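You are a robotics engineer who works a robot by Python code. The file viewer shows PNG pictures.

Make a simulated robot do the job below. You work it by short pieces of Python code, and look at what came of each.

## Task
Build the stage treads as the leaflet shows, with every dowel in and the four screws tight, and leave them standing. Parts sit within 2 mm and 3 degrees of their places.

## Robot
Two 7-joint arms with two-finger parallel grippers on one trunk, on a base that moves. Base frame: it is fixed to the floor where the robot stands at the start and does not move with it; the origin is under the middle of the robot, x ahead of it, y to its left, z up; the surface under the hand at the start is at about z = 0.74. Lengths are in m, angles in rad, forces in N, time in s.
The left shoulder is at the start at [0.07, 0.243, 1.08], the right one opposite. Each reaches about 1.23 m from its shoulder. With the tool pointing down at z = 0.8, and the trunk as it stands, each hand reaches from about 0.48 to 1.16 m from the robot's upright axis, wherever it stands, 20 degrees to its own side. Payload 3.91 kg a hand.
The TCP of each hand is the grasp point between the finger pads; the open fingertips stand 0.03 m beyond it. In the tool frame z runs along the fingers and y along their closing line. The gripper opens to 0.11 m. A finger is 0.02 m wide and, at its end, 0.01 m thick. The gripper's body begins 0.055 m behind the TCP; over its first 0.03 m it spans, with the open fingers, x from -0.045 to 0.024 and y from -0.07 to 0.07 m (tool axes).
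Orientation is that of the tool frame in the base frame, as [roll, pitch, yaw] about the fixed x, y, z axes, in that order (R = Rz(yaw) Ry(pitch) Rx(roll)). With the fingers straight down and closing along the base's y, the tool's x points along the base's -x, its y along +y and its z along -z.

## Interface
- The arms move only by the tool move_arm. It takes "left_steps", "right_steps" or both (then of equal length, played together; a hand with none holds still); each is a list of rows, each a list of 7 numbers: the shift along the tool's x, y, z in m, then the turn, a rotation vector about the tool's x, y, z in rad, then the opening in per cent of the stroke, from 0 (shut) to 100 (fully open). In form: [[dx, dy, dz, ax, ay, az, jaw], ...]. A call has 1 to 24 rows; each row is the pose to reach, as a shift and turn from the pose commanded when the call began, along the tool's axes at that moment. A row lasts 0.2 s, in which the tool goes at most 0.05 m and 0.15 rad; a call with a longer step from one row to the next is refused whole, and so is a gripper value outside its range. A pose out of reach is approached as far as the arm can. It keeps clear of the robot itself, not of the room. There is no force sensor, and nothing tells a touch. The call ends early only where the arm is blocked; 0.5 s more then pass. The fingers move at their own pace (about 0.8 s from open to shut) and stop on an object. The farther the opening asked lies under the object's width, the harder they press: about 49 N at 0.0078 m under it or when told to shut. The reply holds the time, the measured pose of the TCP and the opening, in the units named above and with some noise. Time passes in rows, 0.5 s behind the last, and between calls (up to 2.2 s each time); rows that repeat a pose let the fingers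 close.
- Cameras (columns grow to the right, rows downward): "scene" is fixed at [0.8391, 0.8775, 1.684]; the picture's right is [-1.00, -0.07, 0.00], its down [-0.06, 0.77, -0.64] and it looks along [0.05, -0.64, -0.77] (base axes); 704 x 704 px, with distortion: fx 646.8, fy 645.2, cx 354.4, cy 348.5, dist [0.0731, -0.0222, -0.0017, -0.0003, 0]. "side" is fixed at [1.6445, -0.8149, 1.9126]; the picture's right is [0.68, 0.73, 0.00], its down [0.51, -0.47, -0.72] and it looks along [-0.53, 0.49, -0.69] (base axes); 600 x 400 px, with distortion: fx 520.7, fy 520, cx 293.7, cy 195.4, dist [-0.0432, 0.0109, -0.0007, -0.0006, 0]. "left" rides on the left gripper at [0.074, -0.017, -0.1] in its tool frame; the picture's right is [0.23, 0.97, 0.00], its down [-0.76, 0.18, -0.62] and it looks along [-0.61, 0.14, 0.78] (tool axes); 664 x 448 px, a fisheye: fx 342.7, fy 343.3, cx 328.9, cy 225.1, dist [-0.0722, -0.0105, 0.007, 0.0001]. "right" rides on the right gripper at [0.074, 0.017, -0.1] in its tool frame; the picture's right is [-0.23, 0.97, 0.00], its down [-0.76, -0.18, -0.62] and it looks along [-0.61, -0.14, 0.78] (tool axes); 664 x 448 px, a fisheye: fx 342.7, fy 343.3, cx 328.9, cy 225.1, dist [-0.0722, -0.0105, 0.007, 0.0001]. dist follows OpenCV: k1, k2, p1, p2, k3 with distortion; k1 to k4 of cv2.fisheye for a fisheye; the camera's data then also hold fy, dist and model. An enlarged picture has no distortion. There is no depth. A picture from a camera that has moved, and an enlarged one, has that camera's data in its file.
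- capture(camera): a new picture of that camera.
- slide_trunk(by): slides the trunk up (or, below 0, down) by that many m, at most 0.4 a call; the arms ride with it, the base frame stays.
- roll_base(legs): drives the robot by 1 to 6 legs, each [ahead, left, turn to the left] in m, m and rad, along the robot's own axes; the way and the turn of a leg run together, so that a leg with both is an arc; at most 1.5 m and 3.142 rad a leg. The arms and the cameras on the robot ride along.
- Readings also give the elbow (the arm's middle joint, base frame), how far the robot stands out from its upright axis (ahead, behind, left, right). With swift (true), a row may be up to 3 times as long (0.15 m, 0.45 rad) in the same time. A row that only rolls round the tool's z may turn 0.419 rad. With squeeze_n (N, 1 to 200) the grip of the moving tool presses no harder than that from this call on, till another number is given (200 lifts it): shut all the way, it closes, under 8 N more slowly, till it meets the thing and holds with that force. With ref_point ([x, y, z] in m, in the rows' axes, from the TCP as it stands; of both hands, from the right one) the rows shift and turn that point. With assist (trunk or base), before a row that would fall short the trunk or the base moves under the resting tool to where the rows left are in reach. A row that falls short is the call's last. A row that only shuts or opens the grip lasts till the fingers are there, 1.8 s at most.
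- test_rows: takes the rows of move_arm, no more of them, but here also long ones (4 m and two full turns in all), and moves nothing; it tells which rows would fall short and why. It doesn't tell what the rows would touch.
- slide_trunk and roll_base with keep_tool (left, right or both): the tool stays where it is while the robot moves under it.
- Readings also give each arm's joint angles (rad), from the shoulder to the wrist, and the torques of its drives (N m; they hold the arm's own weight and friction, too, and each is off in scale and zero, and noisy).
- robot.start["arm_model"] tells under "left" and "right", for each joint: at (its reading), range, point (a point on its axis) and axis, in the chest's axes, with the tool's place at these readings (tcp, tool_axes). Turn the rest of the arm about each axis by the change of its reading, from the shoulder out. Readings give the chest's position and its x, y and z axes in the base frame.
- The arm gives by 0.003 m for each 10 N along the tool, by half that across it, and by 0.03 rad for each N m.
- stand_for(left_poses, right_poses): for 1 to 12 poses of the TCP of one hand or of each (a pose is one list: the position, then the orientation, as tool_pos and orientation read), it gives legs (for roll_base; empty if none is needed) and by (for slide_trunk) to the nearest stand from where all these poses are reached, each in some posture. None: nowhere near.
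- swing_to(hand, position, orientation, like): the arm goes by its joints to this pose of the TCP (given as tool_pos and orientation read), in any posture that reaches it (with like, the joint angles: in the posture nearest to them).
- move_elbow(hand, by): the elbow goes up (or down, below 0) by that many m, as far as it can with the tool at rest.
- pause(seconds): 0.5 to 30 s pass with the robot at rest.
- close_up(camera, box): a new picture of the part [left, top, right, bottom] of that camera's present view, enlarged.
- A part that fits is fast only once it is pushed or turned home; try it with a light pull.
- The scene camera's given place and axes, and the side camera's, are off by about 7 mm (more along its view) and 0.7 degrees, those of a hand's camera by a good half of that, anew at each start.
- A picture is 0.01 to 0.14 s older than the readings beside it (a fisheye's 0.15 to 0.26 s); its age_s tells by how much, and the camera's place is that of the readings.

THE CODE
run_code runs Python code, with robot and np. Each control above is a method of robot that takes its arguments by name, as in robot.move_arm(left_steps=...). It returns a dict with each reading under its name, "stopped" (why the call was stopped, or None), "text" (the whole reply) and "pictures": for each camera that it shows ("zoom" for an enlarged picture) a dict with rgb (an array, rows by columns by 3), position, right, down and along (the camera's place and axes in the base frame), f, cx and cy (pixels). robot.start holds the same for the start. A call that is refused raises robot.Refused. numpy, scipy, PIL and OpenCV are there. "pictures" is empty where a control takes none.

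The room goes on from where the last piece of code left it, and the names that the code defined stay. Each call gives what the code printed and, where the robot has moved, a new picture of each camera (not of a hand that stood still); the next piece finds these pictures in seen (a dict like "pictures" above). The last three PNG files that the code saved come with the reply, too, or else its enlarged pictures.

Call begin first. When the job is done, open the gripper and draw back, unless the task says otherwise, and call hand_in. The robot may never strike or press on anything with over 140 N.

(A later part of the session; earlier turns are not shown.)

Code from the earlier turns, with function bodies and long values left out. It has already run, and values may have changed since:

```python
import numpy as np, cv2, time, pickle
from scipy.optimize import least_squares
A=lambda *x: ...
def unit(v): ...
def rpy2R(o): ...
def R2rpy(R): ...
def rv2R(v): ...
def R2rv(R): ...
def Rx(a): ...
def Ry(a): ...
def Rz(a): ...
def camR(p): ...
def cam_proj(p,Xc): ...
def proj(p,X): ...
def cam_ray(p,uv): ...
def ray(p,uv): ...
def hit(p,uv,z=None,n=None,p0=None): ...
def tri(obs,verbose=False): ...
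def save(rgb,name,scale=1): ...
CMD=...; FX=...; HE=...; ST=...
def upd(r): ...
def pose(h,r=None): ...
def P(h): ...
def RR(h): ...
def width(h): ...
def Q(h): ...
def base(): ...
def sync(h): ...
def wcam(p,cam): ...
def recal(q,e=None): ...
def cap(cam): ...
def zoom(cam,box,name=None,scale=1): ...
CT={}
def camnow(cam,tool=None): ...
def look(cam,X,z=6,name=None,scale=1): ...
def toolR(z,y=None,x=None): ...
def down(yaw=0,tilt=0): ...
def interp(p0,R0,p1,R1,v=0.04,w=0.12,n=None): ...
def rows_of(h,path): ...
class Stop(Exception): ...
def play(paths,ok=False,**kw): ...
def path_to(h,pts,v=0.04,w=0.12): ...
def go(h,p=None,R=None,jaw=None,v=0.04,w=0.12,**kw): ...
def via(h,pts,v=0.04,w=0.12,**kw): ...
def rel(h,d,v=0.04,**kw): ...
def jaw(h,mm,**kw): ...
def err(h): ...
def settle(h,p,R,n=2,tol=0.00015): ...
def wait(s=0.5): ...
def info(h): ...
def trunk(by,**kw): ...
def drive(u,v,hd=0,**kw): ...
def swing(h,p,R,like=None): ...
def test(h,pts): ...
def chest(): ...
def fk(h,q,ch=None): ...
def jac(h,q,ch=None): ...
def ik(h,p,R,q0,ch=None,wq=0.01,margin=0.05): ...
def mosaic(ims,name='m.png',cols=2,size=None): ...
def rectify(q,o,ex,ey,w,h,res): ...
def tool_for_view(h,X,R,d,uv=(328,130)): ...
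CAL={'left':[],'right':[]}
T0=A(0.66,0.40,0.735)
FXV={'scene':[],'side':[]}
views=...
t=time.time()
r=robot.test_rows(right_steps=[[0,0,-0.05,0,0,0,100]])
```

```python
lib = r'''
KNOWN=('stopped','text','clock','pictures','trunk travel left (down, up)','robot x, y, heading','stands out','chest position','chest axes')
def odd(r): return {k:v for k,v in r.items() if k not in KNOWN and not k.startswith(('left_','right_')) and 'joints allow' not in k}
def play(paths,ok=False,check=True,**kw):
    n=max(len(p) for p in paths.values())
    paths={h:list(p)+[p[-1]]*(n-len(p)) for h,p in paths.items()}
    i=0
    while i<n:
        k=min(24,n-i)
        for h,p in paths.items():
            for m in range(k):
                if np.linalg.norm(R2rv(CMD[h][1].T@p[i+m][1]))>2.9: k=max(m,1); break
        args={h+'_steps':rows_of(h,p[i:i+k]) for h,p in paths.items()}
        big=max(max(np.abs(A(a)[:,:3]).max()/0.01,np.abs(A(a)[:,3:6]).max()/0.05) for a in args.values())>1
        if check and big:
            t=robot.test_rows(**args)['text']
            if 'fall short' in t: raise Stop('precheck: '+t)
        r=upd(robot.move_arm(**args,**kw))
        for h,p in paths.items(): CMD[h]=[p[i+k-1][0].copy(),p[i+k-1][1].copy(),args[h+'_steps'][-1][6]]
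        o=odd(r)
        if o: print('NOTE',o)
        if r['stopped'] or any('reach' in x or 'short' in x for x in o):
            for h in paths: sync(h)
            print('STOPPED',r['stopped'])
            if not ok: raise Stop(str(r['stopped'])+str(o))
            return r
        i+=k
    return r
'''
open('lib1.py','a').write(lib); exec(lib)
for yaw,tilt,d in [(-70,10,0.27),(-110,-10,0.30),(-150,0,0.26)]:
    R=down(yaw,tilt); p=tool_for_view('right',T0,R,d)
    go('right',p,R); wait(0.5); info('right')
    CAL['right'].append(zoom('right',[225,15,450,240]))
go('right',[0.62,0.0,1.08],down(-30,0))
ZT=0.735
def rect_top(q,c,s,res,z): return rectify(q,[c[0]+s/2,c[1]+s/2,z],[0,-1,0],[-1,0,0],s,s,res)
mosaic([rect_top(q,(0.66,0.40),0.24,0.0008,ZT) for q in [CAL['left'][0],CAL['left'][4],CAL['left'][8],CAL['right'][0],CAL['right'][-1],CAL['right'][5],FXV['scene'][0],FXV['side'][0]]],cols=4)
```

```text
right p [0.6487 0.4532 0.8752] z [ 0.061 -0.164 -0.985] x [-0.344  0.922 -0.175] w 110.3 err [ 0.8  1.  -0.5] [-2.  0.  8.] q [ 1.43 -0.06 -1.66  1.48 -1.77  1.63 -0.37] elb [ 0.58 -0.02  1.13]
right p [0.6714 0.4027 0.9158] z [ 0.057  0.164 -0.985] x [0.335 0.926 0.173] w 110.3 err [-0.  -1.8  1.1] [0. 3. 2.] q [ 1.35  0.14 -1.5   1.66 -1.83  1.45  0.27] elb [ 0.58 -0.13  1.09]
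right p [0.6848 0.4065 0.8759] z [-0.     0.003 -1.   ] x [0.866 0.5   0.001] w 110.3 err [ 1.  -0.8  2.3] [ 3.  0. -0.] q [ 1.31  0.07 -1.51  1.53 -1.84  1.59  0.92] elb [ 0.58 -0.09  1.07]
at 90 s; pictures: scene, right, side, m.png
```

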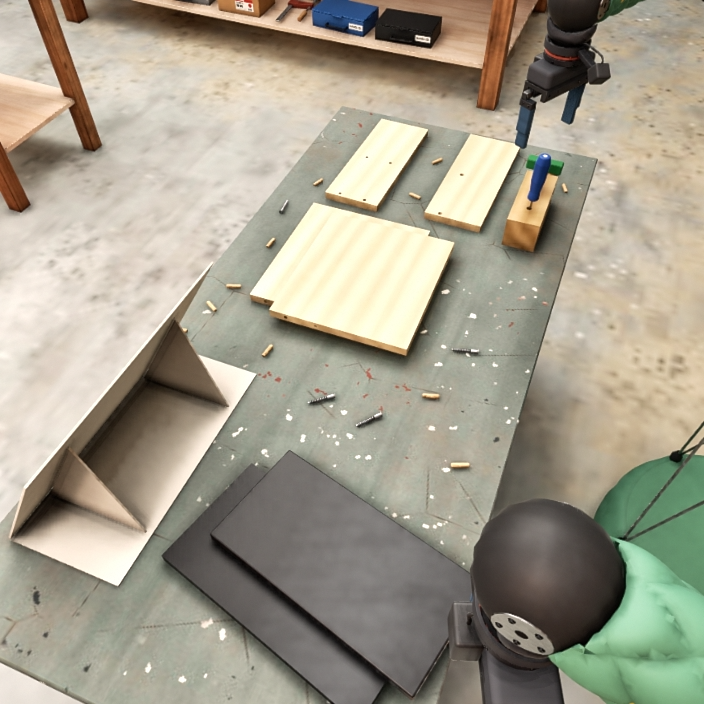

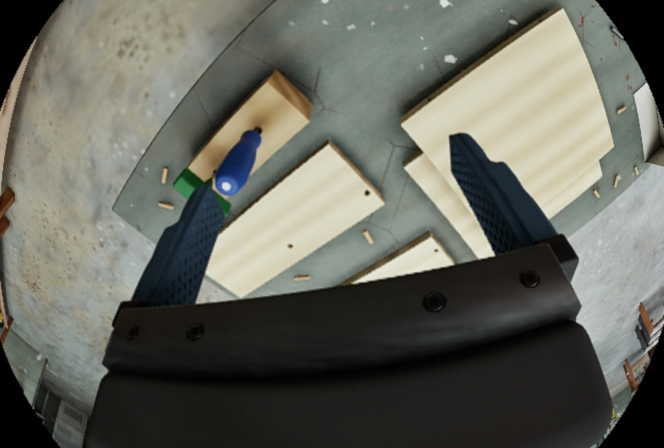

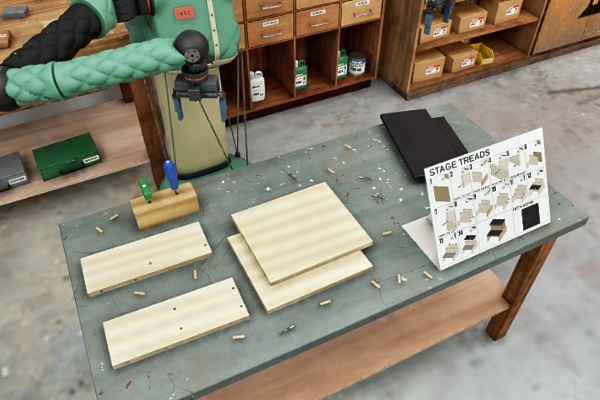

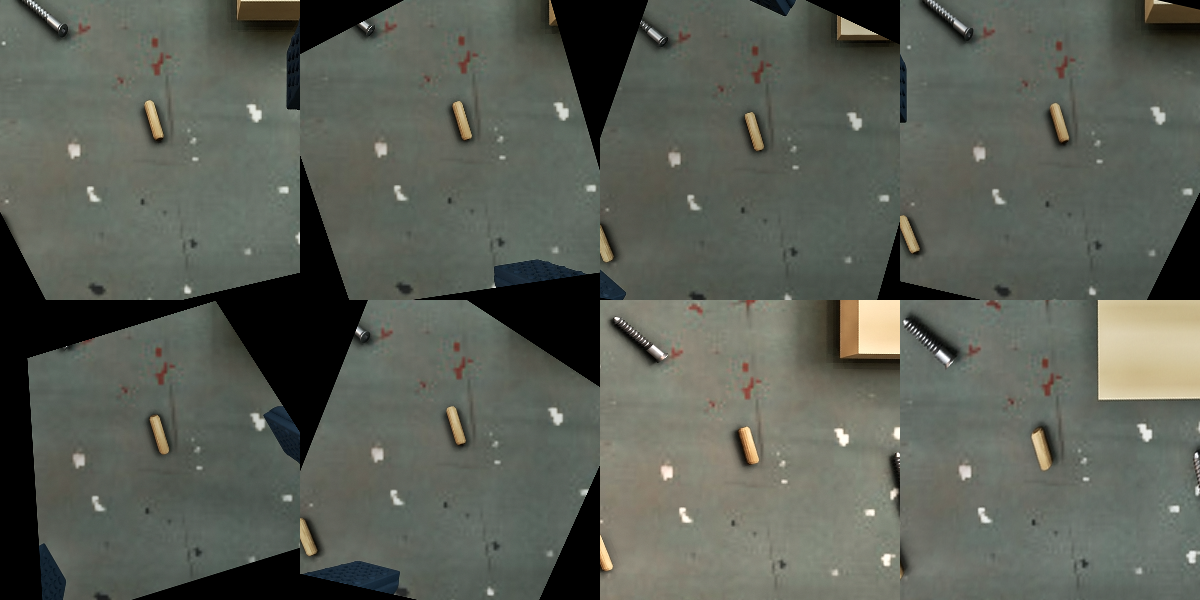

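```python
lib=r'''
def feat(im):
    f=im.astype(np.float32); g=f.mean(2); r=f[...,0]-f[...,1]
    g=np.log(g+15)*60
    F=np.dstack([g,r,r*0]); return cv2.GaussianBlur(F,(0,0),1.2)-cv2.GaussianBlur(F,(0,0),14)
def patch(q,c,s,res,z): return rectify(q,[c[0]+s/2,c[1]+s/2,z],[0,-1,0],[-1,0,0],s+res,s+res,res)
def ncc(img,tpl):
    M=cv2.matchTemplate(img,tpl,cv2.TM_CCOEFF_NORMED); _,mx,_,(x,y)=cv2.minMaxLoc(M)
    if not(0<x<M.shape[1]-1 and 0<y<M.shape[0]-1): return None
    dx=(M[y,x-1]-M[y,x+1])/(2*(M[y,x-1]-2*mx+M[y,x+1])); dy=(M[y-1,x]-M[y+1,x])/(2*(M[y-1,x]-2*mx+M[y+1,x]))
    return x+dx-(M.shape[1]-1)/2,y+dy-(M.shape[0]-1)/2,mx
def inside(q,X,m=12):
    uv=proj(q,X); H,W=q['rgb'].shape[:2]; return m<uv[0]<W-m and m<uv[1]<H-m and (A(X)-q['position'])@q['along']>0
def find_lm(q,lm,z,search=0.012,thr=0.85,res=0.0003,off=(0,0)):
    c=lm['X'][:2]+A(off)
    if not inside(q,[*c,z],25): return None
    pt=patch(q,c,0.018+2*search,res,z); m=ncc(feat(pt),lm['tpl'])
    if m is None or m[2]<thr: return None
    return proj(q,[c[0]-m[1]*res,c[1]-m[0]*res,z]),m[2]
'''
open('lib1.py','a').write(lib); exec(lib)
ref=FXV['scene'][0]; res=0.0003
big=patch(ref,(0.66,0.40),0.36,res,ZT); F=feat(big)
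E=cv2.GaussianBlur(np.abs(F).sum(2),(0,0),5)
from scipy.ndimage import maximum_filter
pk=np.argwhere((E==maximum_filter(E,41))&(E>5))
LM=[]; vis=big.copy()
hsv=cv2.cvtColor(big,cv2.COLOR_RGB2HSV)
bad=((hsv[...,1]>70)&(hsv[...,0]>9)&(hsv[...,0]<30))|(big.max(2)<45)
for y,x in pk:
    if min(y,x)<60 or max(y,x)>big.shape[0]-60: continue
    if bad[y-45:y+45,x-45:x+45].sum()>20: continue
    c=A(0.66+0.18-y*res,0.40+0.18-x*res,ZT)
    LM.append({'X':c,'tpl':F[y-30:y+31,x-30:x+31].copy()}); cv2.circle(vis,(int(x),int(y)),30,(255,255,0),2)
save(vis,'a.png',0.6); print(len(LM))
VIEWS=CAL['left']+CAL['right']+FXV['scene']+FXV['side']
def match_all(search):
    OB=[]
    for i,q in enumerate(VIEWS):
        q=recal(q)
        for j,lm in enumerate(LM):
            m=find_lm(q,lm,ZT,search)
            if m: OB.append((i,j,m[0],m[1]))
    return OB
OB=match_all(0.012); print(len(OB),np.bincount([o[0] for o in OB]))
cams=['left','right','scene','side']
def ba(OB,verbose=True):
    n=len(LM); x0=np.r_[HE['left'],HE['right'],FX['scene'],FX['side'],ZT,np.array([l['X'][:2] for l in LM]).ravel()]
    byv={}
    for i,j,uv,s in OB: byv.setdefault(i,[]).append((j,uv))
    byv={i:(np.array([a for a,b in v]),np.array([b for a,b in v])) for i,v in byv.items()}
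    def f(x,out=False):
        L=x[25:].reshape(-1,2); r=[]; per={}
        for i,(js,uvs) in byv.items():
            k=cams.index(VIEWS[i]['cam']); q=recal(VIEWS[i],x[6*k:6*k+6]); e=(hit(q,uvs,x[24])[:,:2]-L[js])*1000; r.append(e.ravel()); per[i]=e
        if out: return per
        pr=np.r_[x[:24]/np.tile([.005]*3+[.01]*3,4)*0.2,(x[25:]-x0[25:])*2]
        return np.r_[np.concatenate(r),pr]
    s=least_squares(f,x0,loss='soft_l1',f_scale=0.4,x_scale=0.001); x=s.x
    if verbose:
        for i,e in f(x,True).items(): print(i,VIEWS[i]['cam'],len(e),e.mean(0).round(2),e.std(0).round(2))
    return x
x=ba(OB); print(x[:24].reshape(4,6)*1000,x[24])
```

```text
36
140 [ 0  0  0  0  0  0  0  0 10  0  0  0  0  0  0  0  0  0  0  0  0  0  6 36  8 17 30 14 19]
8 left 10 [-0.  0.] [0.02 0.03]
22 right 6 [-0. -0.] [0.02 0.02]
23 scene 36 [ 0.   -0.01] [0.02 0.03]
24 scene 8 [0.01 0.04] [0.02 0.02]
25 scene 17 [-0.01 -0.  ] [0.02 0.03]
26 side 30 [ 0.06 -0.01] [0.03 0.02]
27 side 14 [-0.02  0.02] [0.02 0.03]
28 side 19 [-0.07 -0.  ] [0.02 0.02]
[[-2.1885 -2.8593  0.3964 -0.0716 -0.0195 -3.3697]
 [ 0.2362 -0.6728 -1.7941 -0.725   2.171   3.042 ]
 [-0.7713  2.5332 -3.7669 13.6208 -7.9474 -7.554 ]
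 [-1.7758 -1.4294  2.5314 -4.7835 -1.2513  4.1467]] 0.7381051143577515
at 90 s; pictures: a.png
```

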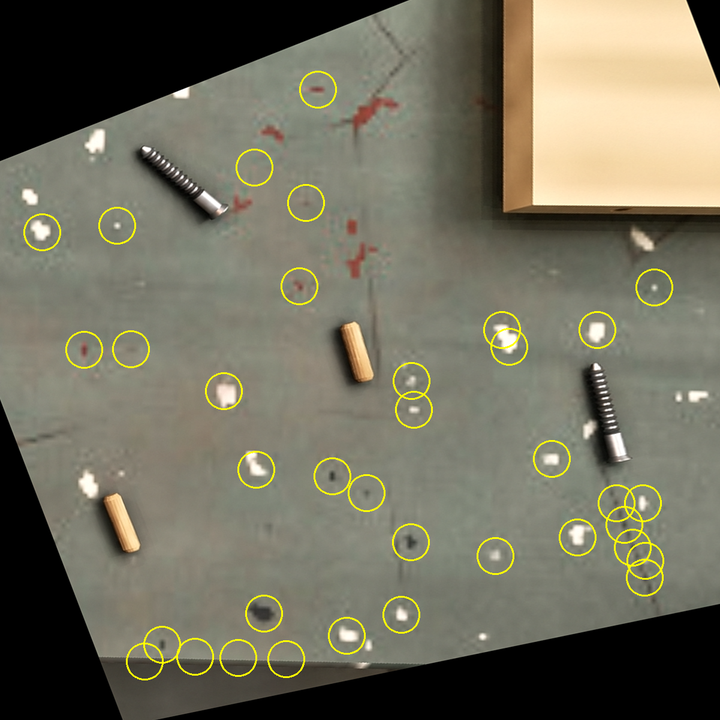

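```python
LM=[l for l in LM if l['X'][0]>0.53]
for l in LM: l['X']=l['X']+A(0.012,-0.003,0)
for l in LM: l['tpl']=l['tpl']
OB=match_all(0.02)
# drop outliers by per-view median
def clean(OB,tol):
    out=[]
    for i in set(o[0] for o in OB):
        oo=[o for o in OB if o[0]==i]; q=recal(VIEWS[i]); e=np.array([hit(q,o[2],ZT)[:2]-LM[o[1]]['X'][:2] for o in oo])
        out+=[o for o,d in zip(oo,np.linalg.norm(e-np.median(e,0),axis=1)) if d<tol]
    return out
OB=clean(OB,0.004); print(len(OB),np.bincount([o[0] for o in OB]))
def take(x):
    global ZT
    HE['left'],HE['right'],FX['scene'],FX['side']=x[:24].reshape(4,6).copy(); ZT=x[24]
    for l,c in zip(LM,x[25:].reshape(-1,2)): l['X']=A(*c,ZT)
take(ba(OB,False))
OB=clean(match_all(0.005),0.001)
x=ba(OB); take(x); print(x[:24].reshape(4,6)*1000,x[24])
for h in HE: print(h,CT[h][0]+CT[h][1]@HE[h][:3])
```

```text
411 [18  9  8 11 12 13 17 11 16  7 13 10 14 10 13 13 23 18 18 11 12 15 10 30  8 17 22 14 18]
0 left 18 [ 0.31 -0.23] [0.14 0.08]
1 left 9 [ 0.32 -0.86] [0.3  0.14]
2 left 9 [1.   1.33] [0.52 0.4 ]
3 left 11 [-0.4  -0.42] [0.29 0.24]
4 left 12 [ 0.99 -0.02] [0.19 0.16]
5 left 13 [1.02 0.78] [0.23 0.13]
6 left 18 [-0.08 -0.21] [0.09 0.07]
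7 left 11 [-0.25 -0.25] [0.09 0.05]
8 left 16 [-0.57 -0.16] [0.19 0.12]
9 left 7 [0.8  0.21] [0.2  0.14]
10 right 13 [-1.05  0.09] [0.04 0.08]
11 right 10 [-0.11  0.94] [0.14 0.18]
12 right 14 [ 0.26 -0.08] [0.29 0.2 ]
13 right 10 [-0.03  0.42] [0.11 0.09]
14 right 13 [ 0.32 -0.  ] [0.19 0.18]
15 right 13 [0.32 0.02] [0.19 0.18]
16 right 24 [-0.2   0.15] [0.2  0.11]
17 right 20 [ 0.04 -0.12] [0.14 0.1 ]
18 right 18 [-0.   -0.02] [0.18 0.12]
19 right 12 [-0.55  0.58] [0.35 0.3 ]
20 right 11 [-0.38 -1.56] [0.08 0.15]
21 right 15 [ 0.11 -0.2 ] [0.08 0.13]
22 right 10 [-0.89  1.13] [0.17 0.23]
23 scene 30 [ 0.   -0.01] [0.04 0.04]
24 scene 8 [0.02 0.04] [0.04 0.04]
25 scene 17 [-0.01 -0.  ] [0.04 0.02]
26 side 29 [0.06 0.  ] [0.04 0.03]
27 side 14 [-0.02  0.02] [0.03 0.04]
28 side 18 [-0.08 -0.01] [0.04 0.03]
[[-2.697  -4.988   1.8837 -5.9804 -0.6006 -0.1788]
 [ 0.2212 -1.5762  1.0153 -1.2624 -2.4949  2.899 ]
 [-3.6205  3.053  10.3371 14.1699 -4.7231 -5.4349]
 [-4.94   -4.2724 22.217  -5.6058  1.6235  6.3876]] 0.7391341133406056
left [ 0.0752 -0.0227 -0.0956]
right [ 0.0737  0.0175 -0.0996]
at 90 s; pictures: none, as the robot has not moved
```

```python
qs='''1.42 1.01 -1.53 2.17 1.45 -1.54 1.16;1.37 0.83 -1.56 1.74 1.75 -1.72 0.93;1.32 1.1 -1.61 2.38 0.95 -1.38 1.35;1.4 1. -1.65 2.06 1.37 -1.41 0.3;1.53 0.87 -1.73 2.04 1.38 -1.66 -0.29;1.47 1.02 -1.67 1.97 1.52 -1.37 -1.14;1.76 0.64 -1.94 1.78 1.82 -1.78 0.31;1.69 0.91 -1.99 2.07 1.46 -1.25 1.87;1.67 1.01 -1.85 1.92 1.89 -1.24 1.87;1.62 0.93 -1.98 2.03 1.42 -1.23 1.13;1.4 0.08 -1.52 1.71 -1.74 1.63 -1.53;1.3 0.02 -1.46 1.27 -1.45 1.72 -1.87;1.41 0.06 -1.68 1.89 -2.1 1.6 -1.29;1.43 0.11 -1.68 1.65 -1.73 1.46 -2.37;1.52 0. -1.71 1.53 -1.6 1.65 -2.99;1.52 0. -1.71 1.53 -1.6 1.65 -2.99;1.6 -0.29 -1.78 0.89 -1.09 1.9 -1.96;1.73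 -0.23 -2.04 1.32 -1.27 1.44 -0.46;1.52 -0.13 -1.64 1.35 -1.62 1.91 -2.99;1.52 -0.18 -1.88 1.49 -1.88 1.69 -1.06;1.43 -0.06 -1.66 1.48 -1.77 1.63 -0.37;1.35 0.14 -1.5 1.66 -1.83 1.45 0.27;1.31 0.07 -1.51 1.53 -1.84 1.59 0.92'''
for q,s in zip(VIEWS,qs.split(';')): q['q']=A([float(t) for t in s.split()]); q['ch']=chest()
# free per-view poses
def group(OB):
    byv={}
    for i,j,uv,s in OB: byv.setdefault(i,[]).append((j,uv))
    return {i:(np.array([a for a,b in v]),np.array([b for a,b in v])) for i,v in byv.items()}
byv=group(OB); L=np.array([l['X'][:2] for l in LM])
def pnp(q,js,uvs,L,z):
    f=lambda e: np.r_[((hit(recal(q,e),uvs,z)[:,:2]-L[js])*1000).ravel(),e*0.5]
    s=least_squares(f,np.zeros(6),x_scale=0.001,loss='soft_l1',f_scale=0.1); return s.x,np.sqrt(np.mean(s.fun[:-6]**2))
for i,(js,uvs) in byv.items():
    e,r=pnp(VIEWS[i],js,uvs,L,ZT); print(i,VIEWS[i]['cam'],(e*1000).round(1),round(r,3))
for i in(0,3,7,10,13,22):
    q=VIEWS[i]; t,R=q['tool']; print(R.T@(q['raw'][0]-t), R2rv((R.T@q['raw'][1])@CT[q['cam']][1].T)*1000)
```

```text
0 left [-3.1 -3.7  2.1 -1.4  1.5  0.3] 0.053
1 left [-2.1 -3.   1.4  0.7 -0.   1.1] 0.092
2 left [-4.  -4.6  3.8  0.5 -0.8  1.6] 0.024
3 left [-2.3 -3.2  0.7 -0.9 -0.   1.4] 0.04
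4 left [-3.4 -4.2  2.7 -2.  -1.9  1.9] 0.03
5 left [-3.  -3.   1.8 -2.5 -2.2  0.7] 0.024
6 left [-3.1 -4.1  2.6 -2.8  0.8  0.5] 0.037
7 left [-2.9 -3.9  2.1 -2.8  0.1 -0.8] 0.028
8 left [-2.8 -3.3  3.3 -0.7 -1.5 -0.7] 0.048
9 left [-3.  -5.1  2.4 -2.  -0.2  2.2] 0.017
10 right [-0.4  0.1  1.7  1.2 -0.2  3.6] 0.025
11 right [-1.  -0.9  0.2 -0.8 -1.3  4.5] 0.03
12 right [-0.6 -1.7  2.  -0.3 -0.   3.7] 0.024
13 right [-0.7 -1.6  0.7 -0.6 -0.7  4.7] 0.06
14 right [-0.9 -1.2  0.  -0.9  1.6  5.8] 0.034
15 right [-0.9 -1.2  0.  -0.5  1.5  5.7] 0.037
16 right [-0.2  0.4  1.8  3.5 -1.9  3.7] 0.043
17 right [-0.3 -1.   0.4  0.6 -0.7  1.7] 0.025
18 right [-1.  -0.5  1.2  1.8  0.2  5.5] 0.062
19 right [-0.4 -0.3  0.2  0.7 -0.8  3.4] 0.035
20 right [ 0.2 -2.2  0.1  0.  -1.1  5.9] 0.027
21 right [-0.9 -1.4  0.8 -0.5  0.7  2.7] 0.054
22 right [-0.2 -1.5  0.1  0.4  3.   7.2] 0.037
23 scene [-4.   3.4 10.5 14.4 -4.4 -5.5] 0.037
24 scene [-4.5  1.5  9.6 12.9 -4.  -5.7] 0.031
25 scene [-4.4  3.6 10.5 14.6 -4.1 -5.5] 0.03
26 side [-4.9 -4.7 22.  -5.8  1.6  6.5] 0.031
27 side [-5.6 -3.7 22.7 -5.3  2.   6.3] 0.032
28 side [-5.7 -5.4 21.3 -6.3  2.1  6.5] 0.022
[ 0.0733 -0.0172 -0.1002] [-2.1418 -1.6372  0.8731]
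[ 0.0728 -0.0171 -0.0995] [-0.9055 -1.3326 -0.5116]
[ 0.0731 -0.0185 -0.1007] [-3.5632 -0.3838  1.2577]
[ 0.075   0.0171 -0.1   ] [1.488  1.7267 0.8772]
[ 0.0727  0.0168 -0.1008] [ 2.1698  3.1955 -0.1932]
[ 0.0731  0.0161 -0.099 ] [ 4.0047  2.2561 -1.156 ]
at 90 s; pictures: none, as the robot has not moved
```

```python
for i,(js,uvs) in byv.items():
    q=VIEWS[i]
    if q['cam'] not in HE: continue
    e,r=pnp(q,js,uvs,L,ZT); qq=recal(q,e); t,R=q['tool']; Rc=camR(qq)
    print(i,'true-in-tool',(R.T@(qq['position']-t)*1000).round(1),(R2rv((R.T@Rc)@CT[q['cam']][1].T)*1000).round(1),' given-in-tool',(R.T@(q['raw'][0]-t)*1000).round(1),(R2rv((R.T@q['raw'][1])@CT[q['cam']][1].T)*1000).round(1),'W',((q['raw'][0]-t-R@A(0.074,0.017*(1 if q['cam']=='right' else -1),-0.1))*1000).round(1))
```

```text
0 true-in-tool [ 74.1 -20.6 -96.3] [-3.8 -2.7  0.1]  given-in-tool [  73.3  -17.2 -100.2] [-2.1 -1.6  0.9] W [ 0.7 -0.2  0.2]
1 true-in-tool [ 74.7 -22.5 -97.9] [-4.5 -1.  -1.5]  given-in-tool [  73.8  -20.1 -100.8] [-4.  -1.8 -2.4] W [ 0.5 -3.1  0.7]
2 true-in-tool [ 72.7 -20.7 -95.6] [-3.7 -1.6  0.7]  given-in-tool [  72.4  -16.5 -101.4] [-3.5 -2.2 -1. ] W [1.  0.5 1.8]
3 true-in-tool [ 74.3 -19.8 -97. ] [-1.9 -2.   0.6]  given-in-tool [ 72.8 -17.1 -99.5] [-0.9 -1.3 -0.5] W [ 0.8 -0.9 -0.5]
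4 true-in-tool [ 74.1 -19.6 -97.4] [-2.1 -1.6  1.3]  given-in-tool [  73.2  -15.9 -102.1] [-2.   0.4 -1.4] W [ 1.2 -1.2  1.9]
5 true-in-tool [ 74.4 -19.1 -96.2] [-0.5 -3.1  2.2]  given-in-tool [ 73.9 -15.9 -99.5] [-1.3 -0.5  0.3] W [ 0.9 -0.7 -0.5]
6 true-in-tool [ 73.  -21.3 -96. ] [-2.9 -2.6 -0.6]  given-in-tool [  72.2  -18.  -100.6] [-1.3 -0.1 -0.5] W [ 0.6 -2.  -0.4]
7 true-in-tool [ 74.1 -21.7 -96.7] [-3.8 -3.2  0.5]  given-in-tool [  73.1  -18.5 -100.7] [-3.6 -0.4  1.3] W [ 1.7 -0.6  0.7]
8 true-in-tool [ 74.9 -22.1 -97.2] [-2.2 -0.3  0.1]  given-in-tool [  75.   -19.2 -101.7] [-3.6  0.7 -0.3] W [ 1.7 -1.4  2. ]
9 true-in-tool [ 74.4 -20.6 -97.1] [-3.4 -3.4  2.1]  given-in-tool [  72.7  -17.2 -102.1] [-1.7 -1.8  0.3] W [ 1.3 -0.2  2.1]
10 true-in-tool [ 74.   16.5 -98.7] [-0.8  2.4  3.8]  given-in-tool [  75.    17.1 -100. ] [1.5 1.7 0.9] W [-1.   0.1 -0. ]
11 true-in-tool [ 72.9  17.1 -99.3] [0.3 1.7 5.8]  given-in-tool [  72.1   18.  -100. ] [1.8 2.9 1.4] W [ 1.7  1.  -0.8]
12 true-in-tool [ 73.   16.8 -99. ] [-0.6  3.9  4. ]  given-in-tool [  72.8   17.4 -101.6] [1.6 4.7 1.1] W [0.6 0.4 1.9]
13 true-in-tool [ 73.6  16.3 -99.3] [-0.   2.   3.9]  given-in-tool [  72.7   16.8 -100.8] [ 2.2  3.2 -0.2] W [1.1 0.8 0.8]
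14 true-in-tool [ 74.2  16.1 -99.9] [2.4 0.3 2.6]  given-in-tool [  73.    16.7 -100.7] [ 6.9  2.3 -1. ] W [0.5 1.1 0.5]
15 true-in-tool [  74.    16.1 -100. ] [2.4 0.5 2.9]  given-in-tool [  72.9   16.8 -100.7] [ 6.9  2.1 -0.7] W [0.4 1.2 0.5]
16 true-in-tool [ 73.7  16.8 -98.7] [1.2 2.7 4.4]  given-in-tool [ 75.1  17.3 -99.9] [ 2.8 -0.6  0.3] W [-1.   0.3  0.3]
17 true-in-tool [ 74.2  18.9 -99.9] [2.6 1.3 4.8]  given-in-tool [  73.6   19.  -100.8] [3.3 0.9 3. ] W [2.1 0.5 0.6]
18 true-in-tool [ 73.   16.5 -99.3] [0.5 2.1 2.9]  given-in-tool [  73.1   17.5 -100.5] [ 4.4  1.1 -1.3] W [-0.3  1.1  0.1]
19 true-in-tool [ 74.8  18.4 -99.8] [1.1 2.  4.4]  given-in-tool [  74.6   18.7 -100.1] [2.7 1.7 1.2] W [ 0.1  1.8 -0.5]
20 true-in-tool [ 73.5  17.7 -99.3] [2.9 2.8 6.1]  given-in-tool [  72.    17.1 -100.8] [5.7 3.4 0.7] W [ 0.7 -1.7  1.1]
21 true-in-tool [ 75.4  17.5 -98.7] [-1.  -0.8  3.1]  given-in-tool [  74.7   18.2 -100.2] [1.1 0.2 1.4] W [1.3 0.2 0.3]
22 true-in-tool [ 74.2  16.2 -98. ] [-2.7  1.1  2.6]  given-in-tool [ 73.1  16.1 -99. ] [ 4.   2.3 -1.2] W [-1.2  0.3 -1. ]
at 90 s; pictures: none, as the robot has not moved
```

```python
vl=[(0,0,0.33),(0,-25,0.27),(0,20,0.30),(-45,0,0.25),(-85,-15,0.30),(-120,5,0.28),(-45,-30,0.36),(40,0,0.26),(60,-20,0.33),(0,0,0.22)]
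D=[]
for i,(yaw,tilt,d) in enumerate(vl):
    q=VIEWS[i]; js,uvs=byv[i]; e,r=pnp(q,js,uvs,L,ZT); qq=recal(q,e); Rc=camR(qq)
    Rcmd=down(yaw,tilt); pc=tool_for_view('left',T0,Rcmd,d)
    # true tool estimate from mean mount
    Rm=rv2R(A(-2.9,-2.1,0.5)/1000)@CT['left'][1]; tm=A(74.1,-20.8,-96.7)/1000
    Rt=Rc@Rm.T; pt=qq['position']-Rt@tm
    Rg=q['raw'][1]@(rv2R(A(-2.4,-0.9,-0.3)/1000)@CT['left'][1]).T; pg=q['raw'][0]-Rg@A(73.2,-17.6,-100.9)/1000
    row=np.r_[(pt-pc),R2rv(Rt@Rcmd.T),q['tool'][0]-pt,R2rv(q['tool'][1]@Rt.T),pg-pt,R2rv(Rg@Rt.T)]*1000; D.append(row)
    print('true-cmd',row[:3].round(1),row[3:6].round(1),'read-true',row[6:9].round(1),row[9:12].round(1),'cam-true',row[12:15].round(1),row[15:].round(1))
print(np.std(D,0).reshape(6,3).round(2))
```

```text
true-cmd [ 1.7 -0.3  1.6] [ 2.5  1.4 -0. ] read-true [-0.  -0.3  0.4] [-0.9  0.6 -0.4] cam-true [-0.  -0.  -0.3] [-1.1 -0.1 -1.5]
true-cmd [-1.1 -1.6  1.3] [ 1.8  0.8 -0. ] read-true [ 0.2  1.3 -1.4] [-2.3 -1.1 -1.1] cam-true [-0.3 -0.8 -1.1] [ 0.  -2.   0.1]
true-cmd [ 0.1 -0.3 -0.6] [ 0.3  0.6 -1.5] read-true [-1.6 -0.2  0.6] [-0.8 -0.5 -0.1] cam-true [-1.   1.1  1.5] [-0.  -1.8  1. ]
true-cmd [1.4 0.1 0.9] [-0.2  0.3  0.9] read-true [-0.5 -0.8 -0.2] [ 0.6 -0.7  0.1] cam-true [ 0.1 -0.9 -1.6] [-0.7  0.   0.3]
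true-cmd [ 0.6 -0.5 -0.7] [-0.4  1.5  0.8] read-true [-1.   0.1 -0.7] [-0.4 -1.   0.5] cam-true [0.7 0.1 0.5] [ 0.8 -0.7  1.7]
true-cmd [ 1.5 -1.3  0.9] [-0.5 -1.3  0.5] read-true [-1.2  0.5  0.5] [-0.2 -2.4  1.9] cam-true [ 0.4  0.3 -1.1] [ 0.7 -1.7  1.2]
true-cmd [ 0.2 -0.7 -0.4] [ 1.6 -6.  -4.8] read-true [-0.1  0.8  1.1] [-0.   0.7 -1. ] cam-true [-0.1 -0.   0.3] [-0.   1.9 -0.3]
true-cmd [-1.  -0.8 -0.7] [ 1.9 -6.4  1.6] read-true [-0.6  0.6 -0.1] [-1.4  0.3  0. ] cam-true [ 0.1 -0.1 -0.3] [-0.9  1.4 -1.5]
true-cmd [ 0.5  1.4 -0.2] [-2.7 -5.2  3.1] read-true [-0.7  1.4 -0.6] [ 1.8 -0.4 -0.6] cam-true [-0.3 -0.8  0.8] [ 1.   1.4 -1. ]
true-cmd [-1.3  0.8  1.2] [ 6.1 -4.3 -3. ] read-true [ 0.2 -0.1 -0.5] [-0.5  1.3  1.6] cam-true [0.8 0.2 0.7] [-1.2  0.4  1. ]
[[1.05 0.86 0.88]
 [2.22 3.07 2.19]
 [0.59 0.68 0.7 ]
 [1.07 1.03 0.95]
 [0.49 0.57 0.93]
 [0.78 1.35 1.1 ]]
at 90 s; pictures: none, as the robot has not moved
```

```python
lib=r'''
def zoom(cam,box,name=None,scale=1):
    p=robot.close_up(camera=cam,box=[int(round(b)) for b in box])['pictures']['zoom']; q=wcam(p,cam)
    if cam in HE: q['tool']=pose(cam); q['q']=Q(cam)
    if name: save(p['rgb'],name,scale)
    return q
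'''
open('lib1.py','a').write(lib); exec(lib)
HV=[]
def hview(h,X,yaw,tilt,d,box=None):
    R=down(yaw,tilt); p=tool_for_view(h,[*X,ZT],R,d); go(h,p,R); wait(0.5)
    q=zoom(h,box or [215,15,450,250]); HV.append(q); return q
for X,yaw,tilt,d in [((1.12,-0.36),0,0,0.36),((0.9,-0.3),-40,-10,0.40),((0.62,0.08),0,-10,0.34),((1.13,0.3),0,10,0.36)]:
    go('right',[CMD['right'][0][0],CMD['right'][0][1],1.05]); R=down(yaw,tilt); p=tool_for_view('right',[*X,ZT],R,d); go('right',[p[0],p[1],1.05],R)
    hview('right',X,yaw,tilt,d)
go('right',[0.9,0.1,1.1],down(0,0)); go('right',[0.45,-0.55,1.1],down(-20,0))
hview('left',(0.9,0.95),0,0,0.40); hview('left',(0.62,0.95),20,-10,0.36); go('left',[0.7,0.5,1.05]); hview('left',(0.88,0.47),0,0,0.33)
go('left',[0.6,0.55,1.05]); go('left',[0.30,0.85,1.1],down(30,0))
GS=[];GD=[]
for u in(0.62,0.87,1.12):
    for v in(-0.33,-0.05,0.22,0.48,0.9):
        GS.append(look('scene',[u,v,ZT],3.2 if v>0.3 else 4.5)); GD.append(look('side',[u,v,ZT],4))
def topmap(views,res,z,u0=0.45,u1=1.27,v0=-0.5,v1=1.08):
    acc=None
    for q in views:
        im=rectify(q,[u1,v1,z],[0,-1,0],[-1,0,0],v1-v0,u1-u0,res)
        m=cv2.erode((im.max(2)>0).astype(np.uint8),np.ones((5,5)))>0
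        if acc is None: acc=np.zeros_like(im)
        acc[m]=im[m]
    return acc
save(topmap([recal(q) for q in GS],0.001,ZT),'a.png'); save(topmap([recal(q) for q in GD],0.001,ZT),'b.png')
```

```text
Traceback (most recent call last):
  File "code17", line 14, in <module>
    go('right',[CMD['right'][0][0],CMD['right'][0][1],1.05]); R=down(yaw,tilt); p=tool_for_view('right',[*X,ZT],R,d); go('right',[p[0],p[1],1.05],R)
                                                                                                                      ~~^^^^^^^^^^^^^^^^^^^^^^^^^^^^
Stop: precheck: right hand would fall short: row 14 (row 14: joint 7 at its end (1 is at the shoulder); short by 0.036 m and 0.035 rad; another posture of the arm reaches the last pose; with assist the robot looks for a place from which the rows are in reach)
at 91 s; pictures: scene, right, side
```

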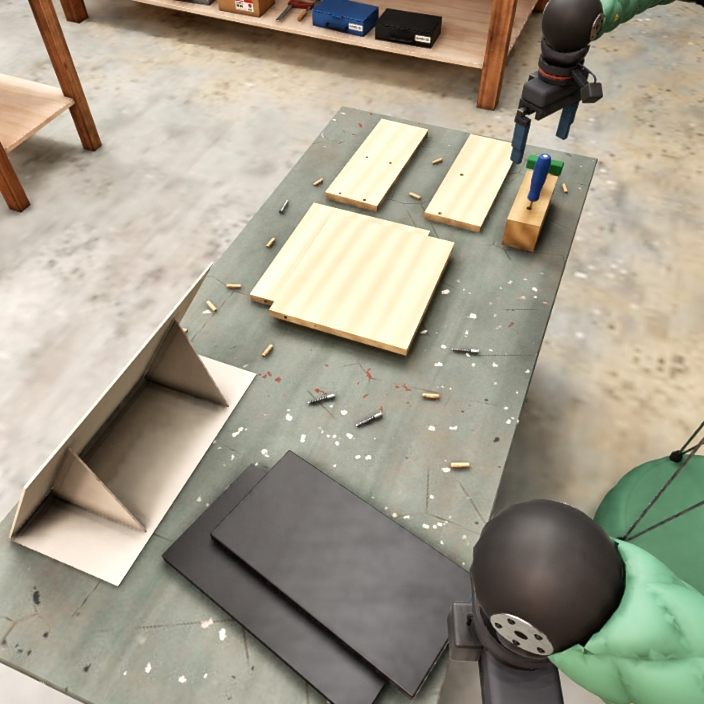

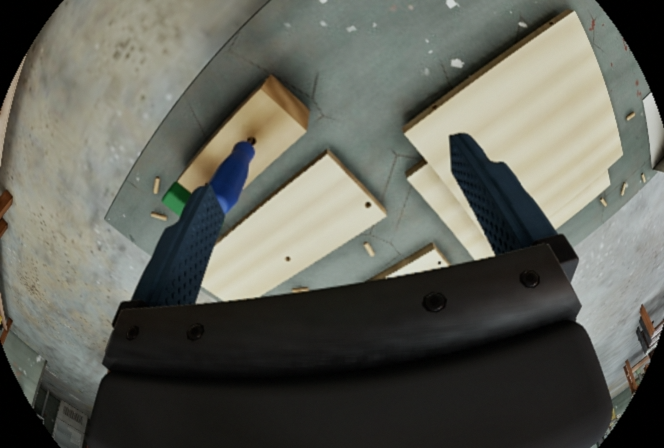

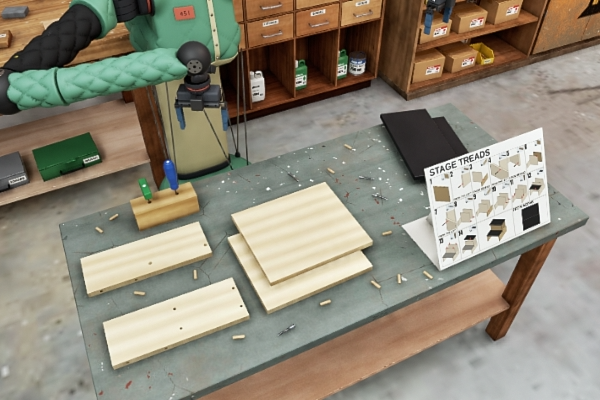

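```python
for X,yaw,tilt,d in [((1.12,-0.36),-60,0,0.36),((0.88,-0.3),-70,-10,0.40),((0.62,0.08),0,-10,0.34),((1.13,0.3),-20,10,0.36)]:
    go('right',[CMD['right'][0][0],CMD['right'][0][1],1.05]); R=down(yaw,tilt); p=tool_for_view('right',[*X,ZT],R,d); go('right',[p[0],p[1],1.05],R)
    hview('right',X,yaw,tilt,d)
go('right',[0.9,0.1,1.1],down(-30,0)); go('right',[0.45,-0.55,1.1],down(-60,0))
hview('left',(0.9,0.95),0,0,0.40); hview('left',(0.62,0.95),20,-10,0.36); go('left',[0.7,0.5,1.05]); hview('left',(0.88,0.47),0,0,0.33)
go('left',[0.6,0.55,1.05]); go('left',[0.30,0.85,1.1],down(30,0))
GS=[];GD=[]
for u in(0.62,0.87,1.12):
    for v in(-0.33,-0.05,0.22,0.48,0.9):
        GS.append(look('scene',[u,v,ZT],3.2 if v>0.3 else 4.5)); GD.append(look('side',[u,v,ZT],4))
def topmap(views,res,z,u0=0.45,u1=1.27,v0=-0.5,v1=1.08):
    acc=None
    for q in views:
        im=rectify(q,[u1,v1,z],[0,-1,0],[-1,0,0],v1-v0,u1-u0,res)
        m=cv2.erode((im.max(2)>0).astype(np.uint8),np.ones((5,5)))>0
        if acc is None: acc=np.zeros_like(im)
        acc[m]=im[m]
    return acc
save(topmap([recal(q) for q in GS],0.001,ZT),'a.png'); save(topmap([recal(q) for q in GD],0.001,ZT),'b.png')
```

```text
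Traceback (most recent call last):
  File "code18", line 2, in <module>
    go('right',[CMD['right'][0][0],CMD['right'][0][1],1.05]); R=down(yaw,tilt); p=tool_for_view('right',[*X,ZT],R,d); go('right',[p[0],p[1],1.05],R)
                                                                                                                      ~~^^^^^^^^^^^^^^^^^^^^^^^^^^^^
Stop: precheck: right hand would fall short: row 15 (row 15: the arm is stretched; short by 0.034 m and 0.035 rad; no clear posture reaches the last pose from here; it does with the base 0.2 m ahead and 0.0 to the left; with assist the robot looks for a place from which the rows are in reach)
at 92 s; pictures: scene, side
```

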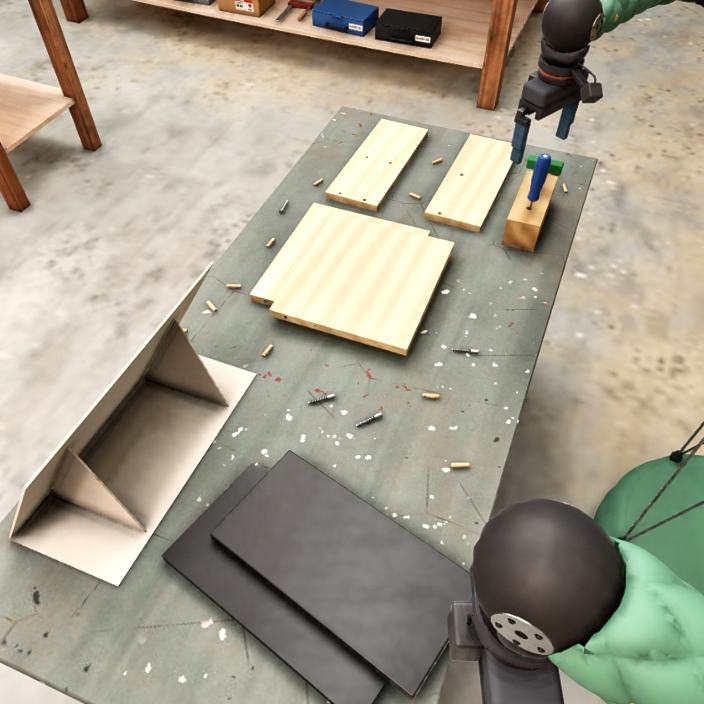

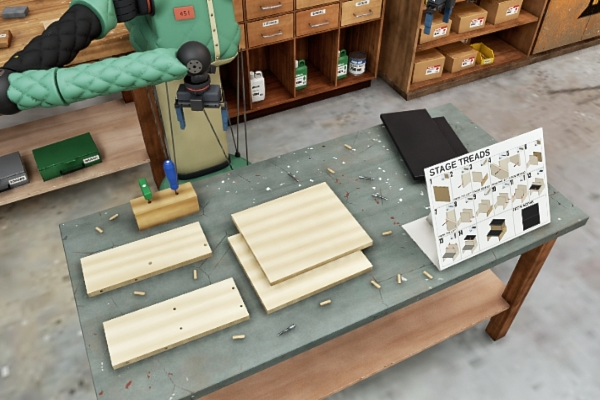

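```python
drive(0.10,0.15,0)
for X,yaw,tilt,d in [((1.12,-0.36),-50,10,0.36),((0.88,-0.3),-70,-10,0.40),((0.62,0.08),0,-10,0.34),((0.66,0.40),0,0,0.3),((1.13,0.25),-20,10,0.36)]:
    go('right',[CMD['right'][0][0],CMD['right'][0][1],1.03]); R=down(yaw,tilt); p=tool_for_view('right',[*X,ZT],R,d); go('right',[p[0],p[1],1.03],R)
    hview('right',X,yaw,tilt,d)
go('right',[0.9,0.1,1.1],down(-30,0)); go('right',[0.45,-0.6,1.1],down(-70,0))
hview('left',(0.9,0.95),0,0,0.40); hview('left',(0.62,0.95),20,-10,0.36); go('left',[0.7,0.5,1.05]); hview('left',(0.88,0.47),0,0,0.33)
go('left',[0.6,0.55,1.05]); go('left',[0.30,0.85,1.1],down(30,0))
GS=[];GD=[]
for u in(0.62,0.87,1.12):
    for v in(-0.33,-0.05,0.22,0.48,0.9):
        GS.append(look('scene',[u,v,ZT],3.2 if v>0.3 else 4.5)); GD.append(look('side',[u,v,ZT],4))
def topmap(views,res,z,u0=0.45,u1=1.27,v0=-0.5,v1=1.08):
    acc=None
    for q in views:
        im=rectify(q,[u1,v1,z],[0,-1,0],[-1,0,0],v1-v0,u1-u0,res)
        m=cv2.erode((im.max(2)>0).astype(np.uint8),np.ones((5,5)))>0
        if acc is None: acc=np.zeros_like(im)
        acc[m]=im[m]
    return acc
save(topmap([recal(q) for q in GS],0.001,ZT),'a.png'); save(topmap([recal(q) for q in GD],0.001,ZT),'b.png')
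```

```text
base [ 0.0958  0.1483 -0.0028]
at 144 s; pictures: scene, right, left, side, a.png, b.png
```

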